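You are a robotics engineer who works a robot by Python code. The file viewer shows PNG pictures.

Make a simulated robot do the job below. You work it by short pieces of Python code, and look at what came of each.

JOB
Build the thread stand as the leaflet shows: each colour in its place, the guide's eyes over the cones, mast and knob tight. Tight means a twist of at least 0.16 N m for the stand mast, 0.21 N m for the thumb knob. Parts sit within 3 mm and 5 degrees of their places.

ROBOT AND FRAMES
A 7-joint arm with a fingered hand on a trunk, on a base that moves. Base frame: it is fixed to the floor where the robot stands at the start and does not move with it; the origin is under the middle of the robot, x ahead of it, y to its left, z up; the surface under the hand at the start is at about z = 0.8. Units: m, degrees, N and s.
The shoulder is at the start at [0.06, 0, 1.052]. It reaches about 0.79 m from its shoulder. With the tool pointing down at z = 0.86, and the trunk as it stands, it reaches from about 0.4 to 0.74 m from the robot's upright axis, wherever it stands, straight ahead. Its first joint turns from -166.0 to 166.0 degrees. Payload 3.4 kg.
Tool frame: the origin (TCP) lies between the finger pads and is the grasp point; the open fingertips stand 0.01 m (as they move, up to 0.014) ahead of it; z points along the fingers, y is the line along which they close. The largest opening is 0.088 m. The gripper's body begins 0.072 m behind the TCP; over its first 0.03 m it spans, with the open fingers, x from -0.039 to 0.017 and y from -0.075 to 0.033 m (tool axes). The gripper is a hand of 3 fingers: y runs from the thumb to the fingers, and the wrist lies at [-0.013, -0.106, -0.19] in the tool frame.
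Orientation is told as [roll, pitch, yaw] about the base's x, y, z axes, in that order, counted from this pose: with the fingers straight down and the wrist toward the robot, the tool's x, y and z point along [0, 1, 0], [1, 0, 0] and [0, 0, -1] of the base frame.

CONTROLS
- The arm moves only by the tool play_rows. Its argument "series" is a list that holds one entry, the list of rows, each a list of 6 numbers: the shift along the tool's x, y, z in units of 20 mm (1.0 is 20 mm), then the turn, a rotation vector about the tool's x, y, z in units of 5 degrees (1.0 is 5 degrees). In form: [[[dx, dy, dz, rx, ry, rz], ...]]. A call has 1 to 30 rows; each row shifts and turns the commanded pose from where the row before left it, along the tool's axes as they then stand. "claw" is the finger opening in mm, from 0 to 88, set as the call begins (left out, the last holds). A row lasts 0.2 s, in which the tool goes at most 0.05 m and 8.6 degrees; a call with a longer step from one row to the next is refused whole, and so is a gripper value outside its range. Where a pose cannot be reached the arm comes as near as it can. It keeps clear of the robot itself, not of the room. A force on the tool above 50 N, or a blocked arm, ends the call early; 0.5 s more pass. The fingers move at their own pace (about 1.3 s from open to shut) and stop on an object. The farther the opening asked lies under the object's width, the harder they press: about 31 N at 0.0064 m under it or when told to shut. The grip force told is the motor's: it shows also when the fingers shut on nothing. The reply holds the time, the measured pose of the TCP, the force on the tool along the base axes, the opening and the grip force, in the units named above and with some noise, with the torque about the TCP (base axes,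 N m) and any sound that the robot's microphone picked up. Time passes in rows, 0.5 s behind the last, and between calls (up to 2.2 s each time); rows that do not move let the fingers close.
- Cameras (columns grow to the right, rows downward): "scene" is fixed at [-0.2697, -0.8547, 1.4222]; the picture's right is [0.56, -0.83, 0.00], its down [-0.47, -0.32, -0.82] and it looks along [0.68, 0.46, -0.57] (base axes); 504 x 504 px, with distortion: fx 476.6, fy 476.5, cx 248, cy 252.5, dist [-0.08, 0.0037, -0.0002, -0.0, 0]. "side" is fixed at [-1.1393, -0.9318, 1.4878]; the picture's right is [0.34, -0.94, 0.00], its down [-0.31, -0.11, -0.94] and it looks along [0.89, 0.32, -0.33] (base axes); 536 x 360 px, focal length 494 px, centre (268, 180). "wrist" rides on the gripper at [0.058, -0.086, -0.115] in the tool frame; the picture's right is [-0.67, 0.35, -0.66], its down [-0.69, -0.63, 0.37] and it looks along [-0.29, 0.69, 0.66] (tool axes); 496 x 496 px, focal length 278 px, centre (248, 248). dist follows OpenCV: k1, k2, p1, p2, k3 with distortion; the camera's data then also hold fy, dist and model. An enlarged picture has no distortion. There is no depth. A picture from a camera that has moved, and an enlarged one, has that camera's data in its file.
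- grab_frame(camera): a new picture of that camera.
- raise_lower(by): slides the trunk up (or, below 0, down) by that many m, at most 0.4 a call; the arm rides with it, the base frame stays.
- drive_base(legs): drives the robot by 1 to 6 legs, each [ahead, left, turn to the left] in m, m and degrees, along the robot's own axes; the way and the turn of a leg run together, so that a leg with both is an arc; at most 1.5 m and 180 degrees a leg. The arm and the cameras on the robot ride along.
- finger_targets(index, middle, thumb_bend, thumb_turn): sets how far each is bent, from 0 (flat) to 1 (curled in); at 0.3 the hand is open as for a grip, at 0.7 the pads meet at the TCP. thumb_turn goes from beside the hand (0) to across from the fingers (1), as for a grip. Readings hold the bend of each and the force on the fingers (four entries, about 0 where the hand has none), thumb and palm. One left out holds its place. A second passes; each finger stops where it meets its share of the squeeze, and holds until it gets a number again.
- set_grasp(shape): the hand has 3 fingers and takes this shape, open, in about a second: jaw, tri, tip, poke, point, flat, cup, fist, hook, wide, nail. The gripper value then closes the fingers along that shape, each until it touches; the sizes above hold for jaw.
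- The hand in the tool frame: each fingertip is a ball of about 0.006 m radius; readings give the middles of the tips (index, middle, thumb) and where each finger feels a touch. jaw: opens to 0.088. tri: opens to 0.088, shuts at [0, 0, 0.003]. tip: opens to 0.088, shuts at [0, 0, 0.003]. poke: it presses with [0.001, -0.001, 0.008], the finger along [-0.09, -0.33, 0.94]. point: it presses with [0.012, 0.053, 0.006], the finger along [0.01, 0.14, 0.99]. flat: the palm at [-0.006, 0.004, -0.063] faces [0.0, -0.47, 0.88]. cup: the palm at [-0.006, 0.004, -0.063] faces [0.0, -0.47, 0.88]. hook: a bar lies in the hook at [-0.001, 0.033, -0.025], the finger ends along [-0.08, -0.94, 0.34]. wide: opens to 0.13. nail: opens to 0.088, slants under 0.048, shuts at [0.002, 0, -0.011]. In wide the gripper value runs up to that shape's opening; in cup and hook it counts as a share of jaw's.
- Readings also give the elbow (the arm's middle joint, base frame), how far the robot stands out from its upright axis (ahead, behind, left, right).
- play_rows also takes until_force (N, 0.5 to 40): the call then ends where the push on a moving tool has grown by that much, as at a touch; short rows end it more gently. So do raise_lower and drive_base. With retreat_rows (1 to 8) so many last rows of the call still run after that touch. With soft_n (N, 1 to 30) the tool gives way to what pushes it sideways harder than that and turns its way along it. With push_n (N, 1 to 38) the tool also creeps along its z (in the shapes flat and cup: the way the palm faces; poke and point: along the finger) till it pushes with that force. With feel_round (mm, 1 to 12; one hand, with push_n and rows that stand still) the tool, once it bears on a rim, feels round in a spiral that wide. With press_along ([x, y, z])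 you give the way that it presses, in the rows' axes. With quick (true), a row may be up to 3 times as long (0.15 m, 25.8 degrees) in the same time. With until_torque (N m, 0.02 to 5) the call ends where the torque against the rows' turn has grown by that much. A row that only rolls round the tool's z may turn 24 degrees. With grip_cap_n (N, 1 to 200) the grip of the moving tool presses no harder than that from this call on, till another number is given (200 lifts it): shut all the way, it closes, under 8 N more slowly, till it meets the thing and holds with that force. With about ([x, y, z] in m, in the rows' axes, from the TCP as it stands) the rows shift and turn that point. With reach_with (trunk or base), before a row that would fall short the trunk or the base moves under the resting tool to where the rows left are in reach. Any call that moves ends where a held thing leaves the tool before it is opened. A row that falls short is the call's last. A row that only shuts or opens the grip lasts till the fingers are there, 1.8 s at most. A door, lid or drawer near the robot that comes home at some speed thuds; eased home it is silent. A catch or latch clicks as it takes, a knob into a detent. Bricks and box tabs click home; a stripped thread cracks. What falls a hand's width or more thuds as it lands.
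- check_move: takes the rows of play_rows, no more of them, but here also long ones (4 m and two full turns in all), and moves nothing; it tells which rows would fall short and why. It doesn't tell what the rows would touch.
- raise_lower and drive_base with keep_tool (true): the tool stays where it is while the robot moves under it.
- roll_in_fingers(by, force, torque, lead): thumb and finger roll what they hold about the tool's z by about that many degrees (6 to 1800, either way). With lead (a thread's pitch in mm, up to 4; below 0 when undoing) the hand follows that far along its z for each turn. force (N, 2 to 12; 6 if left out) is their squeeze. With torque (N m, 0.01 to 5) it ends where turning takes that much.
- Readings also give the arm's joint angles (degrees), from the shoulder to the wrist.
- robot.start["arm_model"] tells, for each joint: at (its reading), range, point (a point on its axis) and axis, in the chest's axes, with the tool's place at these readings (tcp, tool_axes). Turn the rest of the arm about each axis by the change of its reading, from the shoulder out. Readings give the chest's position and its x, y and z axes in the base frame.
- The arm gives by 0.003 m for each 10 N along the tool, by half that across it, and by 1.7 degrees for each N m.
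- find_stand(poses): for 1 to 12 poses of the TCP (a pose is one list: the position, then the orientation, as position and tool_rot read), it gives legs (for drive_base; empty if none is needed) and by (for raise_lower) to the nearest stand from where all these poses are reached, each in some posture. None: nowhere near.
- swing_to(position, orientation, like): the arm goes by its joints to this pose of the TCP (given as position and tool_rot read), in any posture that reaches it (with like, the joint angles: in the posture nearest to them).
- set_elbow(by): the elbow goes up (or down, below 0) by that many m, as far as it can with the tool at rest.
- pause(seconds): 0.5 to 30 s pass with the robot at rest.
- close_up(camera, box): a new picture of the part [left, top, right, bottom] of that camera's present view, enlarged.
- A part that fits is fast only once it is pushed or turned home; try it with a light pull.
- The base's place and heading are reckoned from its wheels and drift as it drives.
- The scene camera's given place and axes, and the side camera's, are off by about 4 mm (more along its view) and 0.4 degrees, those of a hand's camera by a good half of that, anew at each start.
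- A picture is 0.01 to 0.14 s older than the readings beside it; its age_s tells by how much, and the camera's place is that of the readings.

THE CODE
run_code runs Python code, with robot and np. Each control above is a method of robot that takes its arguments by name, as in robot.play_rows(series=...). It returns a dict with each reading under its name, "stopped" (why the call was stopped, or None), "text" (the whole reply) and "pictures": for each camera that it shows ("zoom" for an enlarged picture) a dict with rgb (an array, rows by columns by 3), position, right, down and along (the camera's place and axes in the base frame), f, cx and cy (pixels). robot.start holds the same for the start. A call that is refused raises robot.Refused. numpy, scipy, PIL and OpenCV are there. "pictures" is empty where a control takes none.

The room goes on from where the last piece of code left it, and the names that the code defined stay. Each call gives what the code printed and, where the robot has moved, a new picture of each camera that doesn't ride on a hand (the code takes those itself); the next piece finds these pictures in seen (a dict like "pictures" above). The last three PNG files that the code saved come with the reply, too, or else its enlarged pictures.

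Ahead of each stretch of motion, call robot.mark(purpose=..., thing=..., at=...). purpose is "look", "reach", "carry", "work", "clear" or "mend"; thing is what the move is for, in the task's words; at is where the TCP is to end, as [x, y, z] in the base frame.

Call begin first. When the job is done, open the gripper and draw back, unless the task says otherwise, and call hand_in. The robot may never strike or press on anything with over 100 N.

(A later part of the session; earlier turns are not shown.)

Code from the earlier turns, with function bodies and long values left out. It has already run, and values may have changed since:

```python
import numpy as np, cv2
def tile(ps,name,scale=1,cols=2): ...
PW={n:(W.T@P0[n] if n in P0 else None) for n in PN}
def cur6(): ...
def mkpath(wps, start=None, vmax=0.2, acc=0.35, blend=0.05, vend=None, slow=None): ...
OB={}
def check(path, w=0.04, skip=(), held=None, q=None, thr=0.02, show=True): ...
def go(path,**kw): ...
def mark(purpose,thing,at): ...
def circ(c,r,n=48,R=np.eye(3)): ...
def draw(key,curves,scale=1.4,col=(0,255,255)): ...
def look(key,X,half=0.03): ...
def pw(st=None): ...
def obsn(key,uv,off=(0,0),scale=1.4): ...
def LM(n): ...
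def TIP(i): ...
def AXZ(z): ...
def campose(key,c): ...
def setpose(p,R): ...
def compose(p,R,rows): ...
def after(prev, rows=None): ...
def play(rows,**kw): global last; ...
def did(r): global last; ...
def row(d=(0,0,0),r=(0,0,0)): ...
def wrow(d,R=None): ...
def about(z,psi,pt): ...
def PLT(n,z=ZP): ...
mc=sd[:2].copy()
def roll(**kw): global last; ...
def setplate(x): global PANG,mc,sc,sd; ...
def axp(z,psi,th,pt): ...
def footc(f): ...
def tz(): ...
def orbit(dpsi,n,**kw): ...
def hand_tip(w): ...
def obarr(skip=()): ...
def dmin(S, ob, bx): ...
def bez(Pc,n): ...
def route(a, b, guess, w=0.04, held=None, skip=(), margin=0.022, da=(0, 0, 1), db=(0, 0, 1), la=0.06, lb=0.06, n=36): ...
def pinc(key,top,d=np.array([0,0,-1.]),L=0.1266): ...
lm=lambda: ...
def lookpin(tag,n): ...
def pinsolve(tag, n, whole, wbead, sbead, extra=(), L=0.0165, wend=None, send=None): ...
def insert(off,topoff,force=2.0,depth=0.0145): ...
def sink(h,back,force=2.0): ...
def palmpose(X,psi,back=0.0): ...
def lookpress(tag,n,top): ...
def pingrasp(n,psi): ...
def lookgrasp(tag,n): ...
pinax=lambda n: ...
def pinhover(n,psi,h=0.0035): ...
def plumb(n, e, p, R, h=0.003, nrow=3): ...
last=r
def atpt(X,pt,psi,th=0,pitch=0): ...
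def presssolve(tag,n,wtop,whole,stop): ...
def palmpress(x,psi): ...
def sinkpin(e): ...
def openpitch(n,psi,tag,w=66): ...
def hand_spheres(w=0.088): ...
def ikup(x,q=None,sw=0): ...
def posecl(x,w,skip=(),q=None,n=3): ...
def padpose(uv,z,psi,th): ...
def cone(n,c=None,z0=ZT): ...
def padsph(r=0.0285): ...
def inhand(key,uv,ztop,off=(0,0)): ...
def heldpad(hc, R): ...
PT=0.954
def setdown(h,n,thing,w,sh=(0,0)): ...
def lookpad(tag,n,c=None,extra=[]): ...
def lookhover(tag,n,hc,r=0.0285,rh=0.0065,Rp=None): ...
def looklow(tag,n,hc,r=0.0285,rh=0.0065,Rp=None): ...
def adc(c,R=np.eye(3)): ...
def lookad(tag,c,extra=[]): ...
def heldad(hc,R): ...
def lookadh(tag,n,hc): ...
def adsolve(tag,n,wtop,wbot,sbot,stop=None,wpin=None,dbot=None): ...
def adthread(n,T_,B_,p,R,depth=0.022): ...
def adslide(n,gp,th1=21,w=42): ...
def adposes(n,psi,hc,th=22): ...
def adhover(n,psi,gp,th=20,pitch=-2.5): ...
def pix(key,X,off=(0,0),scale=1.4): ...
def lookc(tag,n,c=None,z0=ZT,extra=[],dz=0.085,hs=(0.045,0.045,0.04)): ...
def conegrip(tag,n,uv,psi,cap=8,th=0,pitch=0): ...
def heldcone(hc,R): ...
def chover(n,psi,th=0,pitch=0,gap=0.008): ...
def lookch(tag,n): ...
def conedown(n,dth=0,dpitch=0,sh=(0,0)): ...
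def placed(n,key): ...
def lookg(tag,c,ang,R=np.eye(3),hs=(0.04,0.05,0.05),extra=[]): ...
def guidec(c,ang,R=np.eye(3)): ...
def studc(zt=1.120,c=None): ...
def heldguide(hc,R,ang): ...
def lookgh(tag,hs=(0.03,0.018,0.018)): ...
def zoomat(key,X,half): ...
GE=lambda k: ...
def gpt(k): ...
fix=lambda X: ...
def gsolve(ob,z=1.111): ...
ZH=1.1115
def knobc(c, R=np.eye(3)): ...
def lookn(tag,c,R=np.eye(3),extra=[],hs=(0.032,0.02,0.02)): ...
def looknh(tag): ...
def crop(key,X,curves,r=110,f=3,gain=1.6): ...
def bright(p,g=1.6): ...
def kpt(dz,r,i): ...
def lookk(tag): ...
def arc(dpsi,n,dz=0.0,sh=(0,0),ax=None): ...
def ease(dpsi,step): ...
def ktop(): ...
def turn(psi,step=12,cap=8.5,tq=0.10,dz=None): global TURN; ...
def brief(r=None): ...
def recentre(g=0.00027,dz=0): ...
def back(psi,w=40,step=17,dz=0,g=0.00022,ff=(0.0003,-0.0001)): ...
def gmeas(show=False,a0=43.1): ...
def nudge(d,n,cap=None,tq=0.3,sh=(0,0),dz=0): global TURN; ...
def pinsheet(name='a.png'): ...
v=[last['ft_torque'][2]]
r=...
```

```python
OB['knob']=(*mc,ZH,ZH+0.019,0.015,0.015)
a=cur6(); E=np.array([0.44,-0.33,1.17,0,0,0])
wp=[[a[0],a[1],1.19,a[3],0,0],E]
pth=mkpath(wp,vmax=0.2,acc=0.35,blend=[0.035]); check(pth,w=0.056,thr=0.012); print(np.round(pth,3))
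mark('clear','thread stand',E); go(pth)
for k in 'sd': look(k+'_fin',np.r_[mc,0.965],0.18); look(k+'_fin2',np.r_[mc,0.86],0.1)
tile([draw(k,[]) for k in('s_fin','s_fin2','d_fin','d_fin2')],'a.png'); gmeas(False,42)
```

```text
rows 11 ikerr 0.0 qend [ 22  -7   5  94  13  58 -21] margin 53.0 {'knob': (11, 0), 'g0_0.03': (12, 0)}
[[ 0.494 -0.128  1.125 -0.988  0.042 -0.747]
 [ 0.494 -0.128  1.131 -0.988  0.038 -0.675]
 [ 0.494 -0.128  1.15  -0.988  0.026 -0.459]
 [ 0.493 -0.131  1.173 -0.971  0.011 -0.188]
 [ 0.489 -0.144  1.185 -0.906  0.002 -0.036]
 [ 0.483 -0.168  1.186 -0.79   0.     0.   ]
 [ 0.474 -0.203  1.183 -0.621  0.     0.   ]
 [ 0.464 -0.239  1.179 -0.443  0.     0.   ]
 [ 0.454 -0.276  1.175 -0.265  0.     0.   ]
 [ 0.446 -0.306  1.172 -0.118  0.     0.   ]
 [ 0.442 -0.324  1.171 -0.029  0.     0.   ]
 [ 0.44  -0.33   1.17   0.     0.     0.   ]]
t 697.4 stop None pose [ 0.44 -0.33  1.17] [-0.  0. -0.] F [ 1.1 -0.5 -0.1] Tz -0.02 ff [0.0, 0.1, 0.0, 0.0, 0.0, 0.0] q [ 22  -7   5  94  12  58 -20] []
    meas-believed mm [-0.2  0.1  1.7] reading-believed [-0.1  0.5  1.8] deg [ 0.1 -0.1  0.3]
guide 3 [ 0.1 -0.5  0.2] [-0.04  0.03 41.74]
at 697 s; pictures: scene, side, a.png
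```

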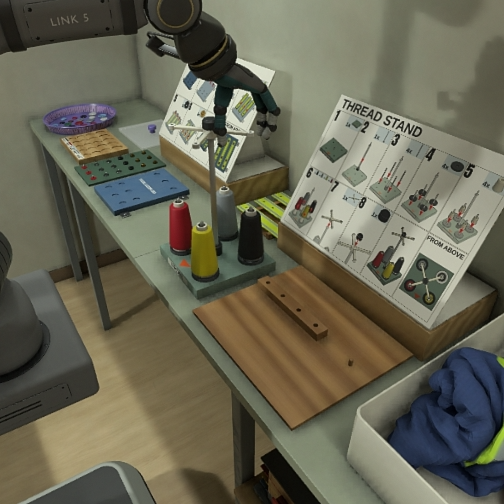

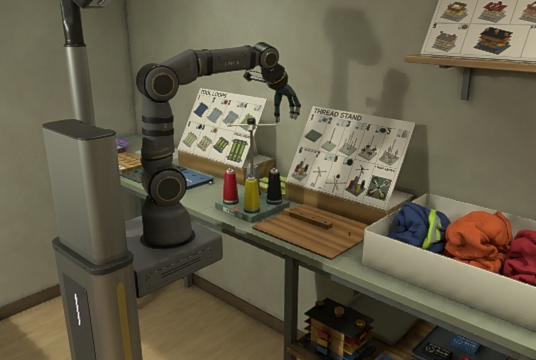

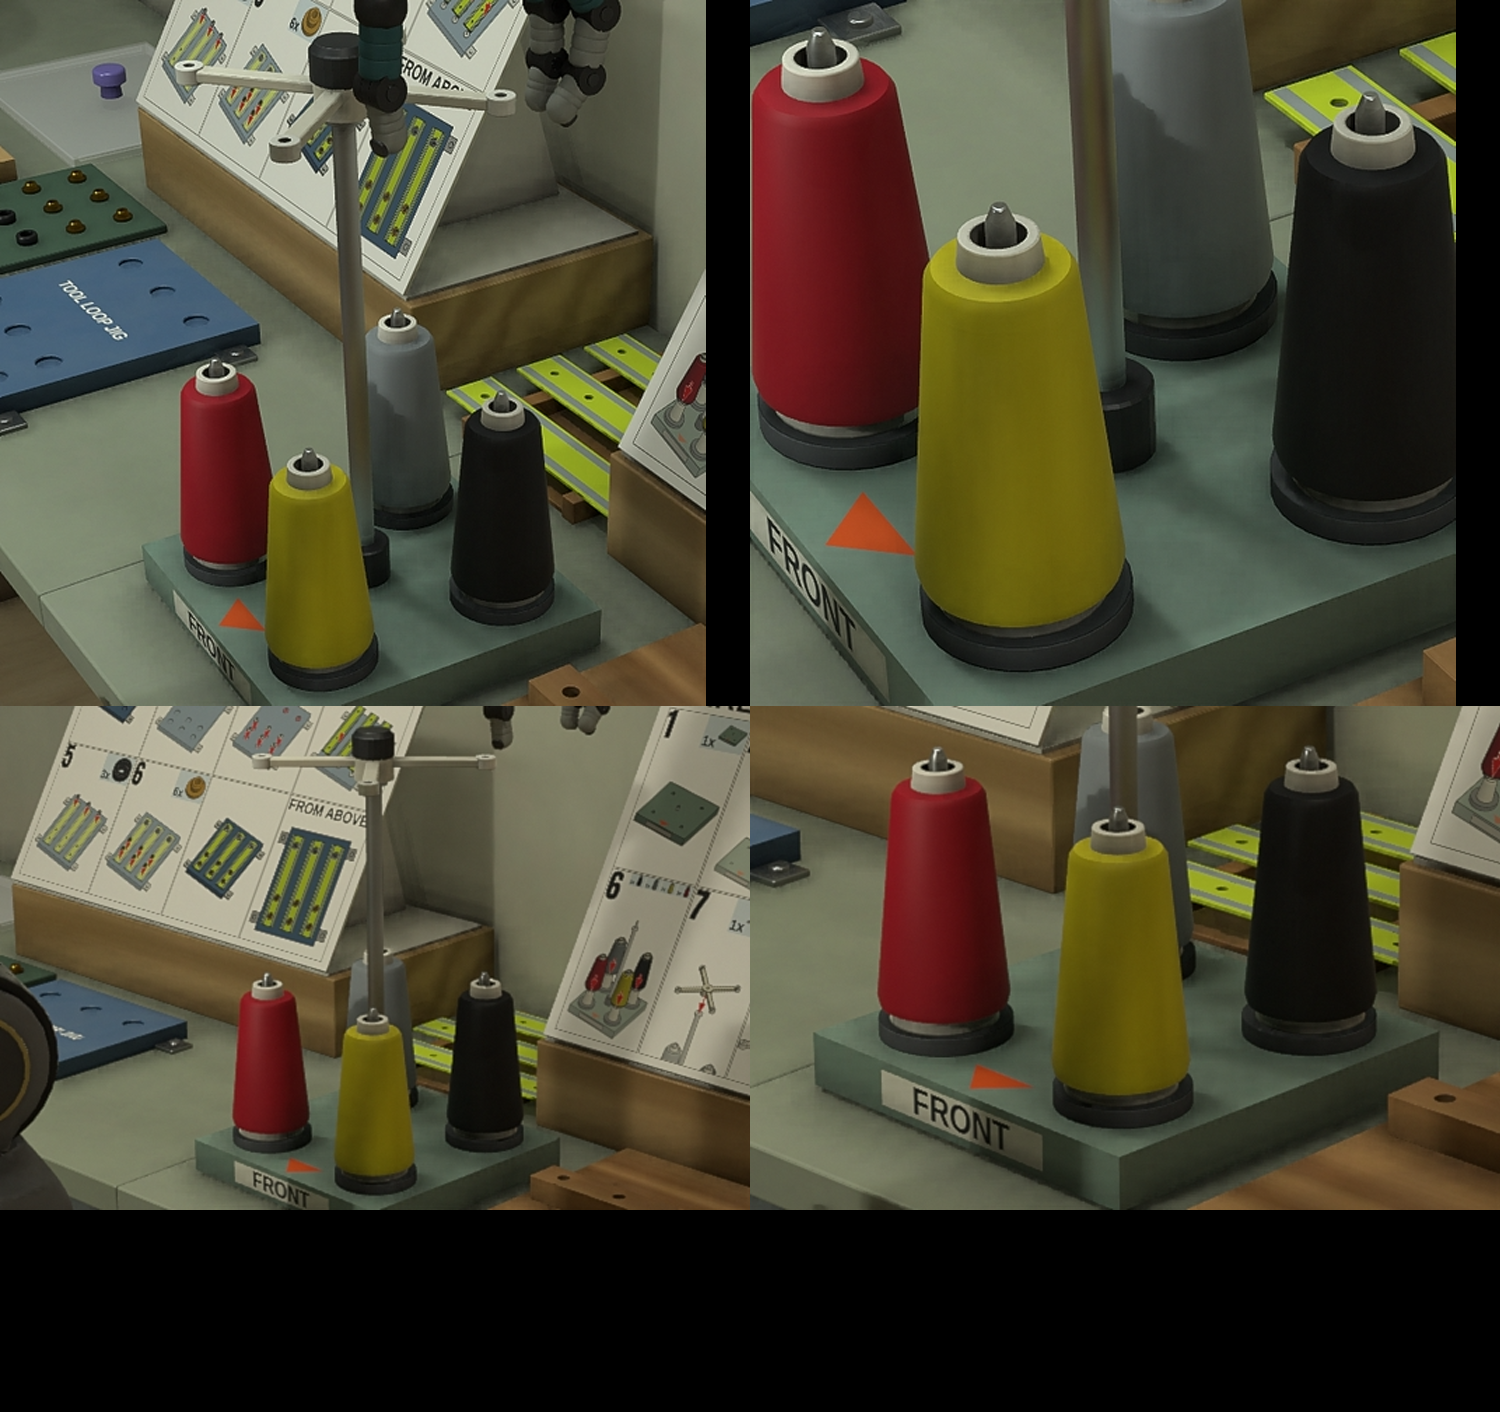

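```python
ims=[]
for cam in('scene','side'):
    s0=robot.start['pictures'][cam]; s1=robot.grab_frame(camera=cam)['pictures'][cam]; ims+=[s0,s1]
tile(ims,'a.png',scale=1.35); print(posecl(cur6(),0.056,q=np.array(last['joint angles'])))
```

```text
[('g2_0.0775', 141), ('g2_0.069', 147), ('g3_0.0775', 151)]
at 697 s; pictures: a.png
```

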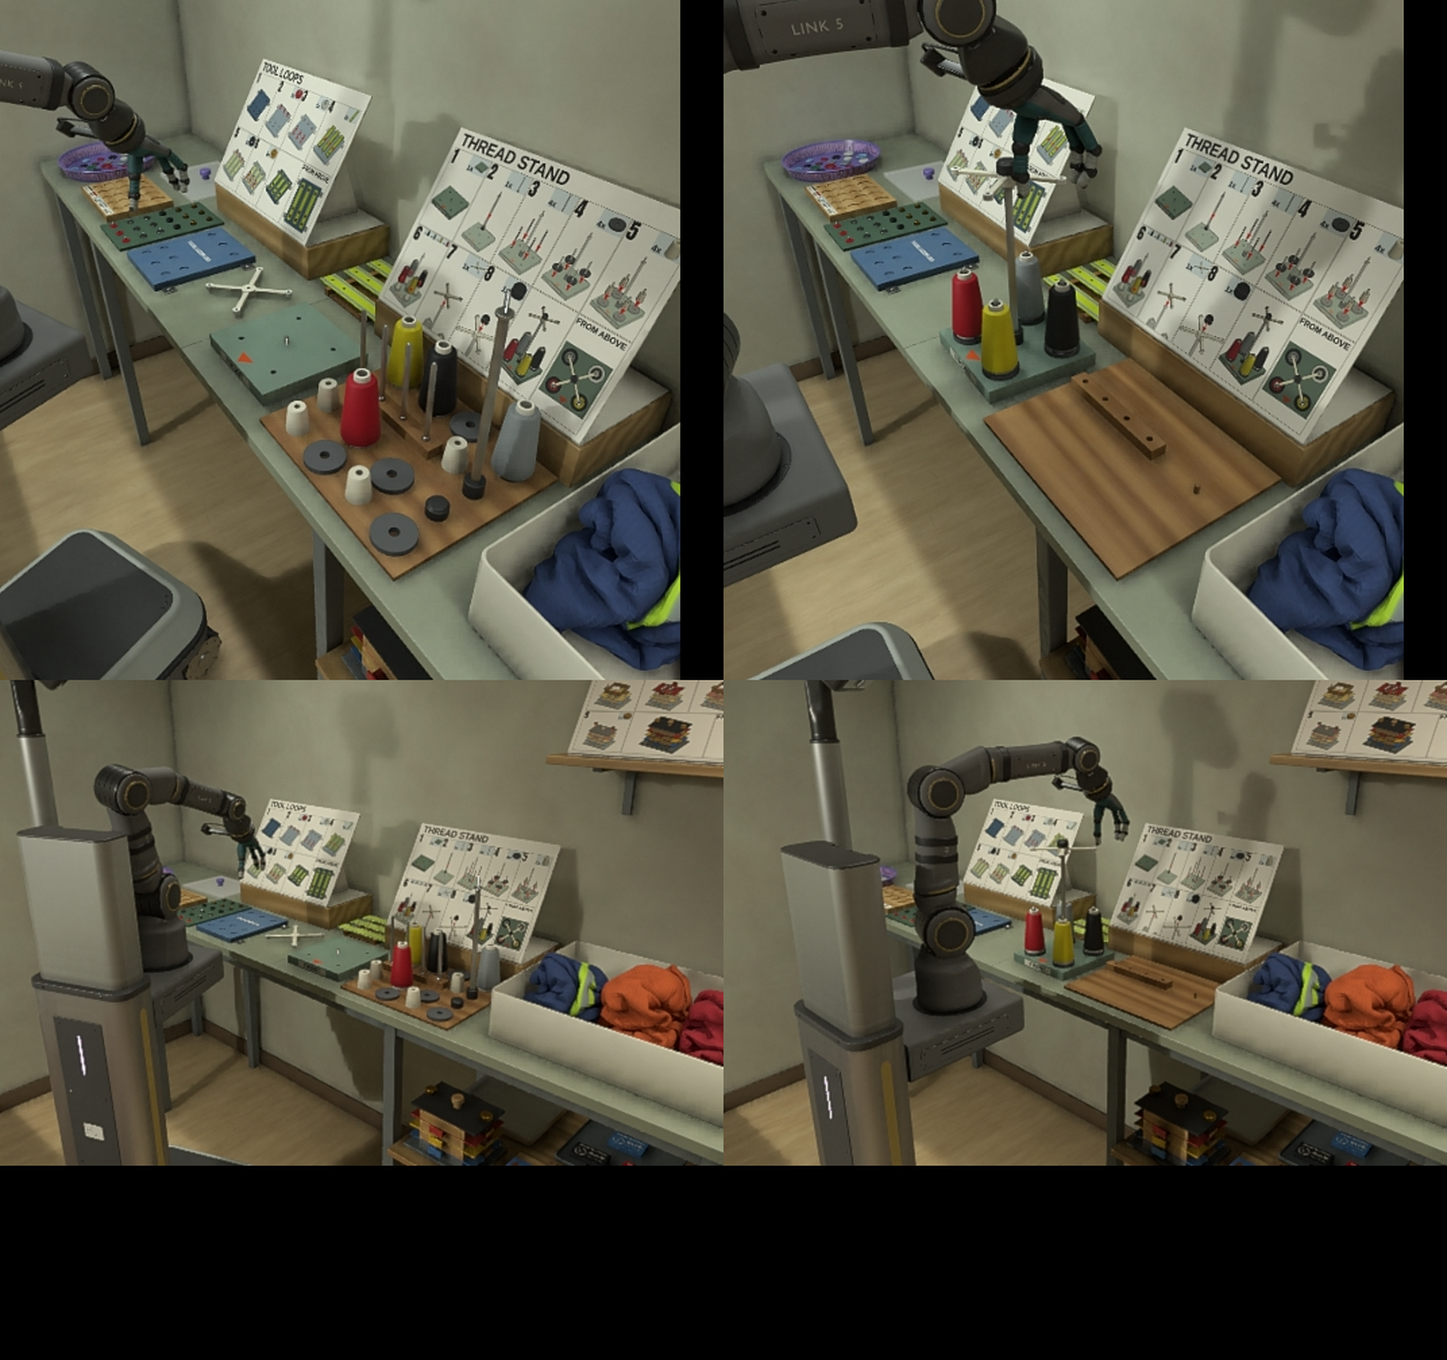

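Request:
hand_in()

```text
Handed in.
```

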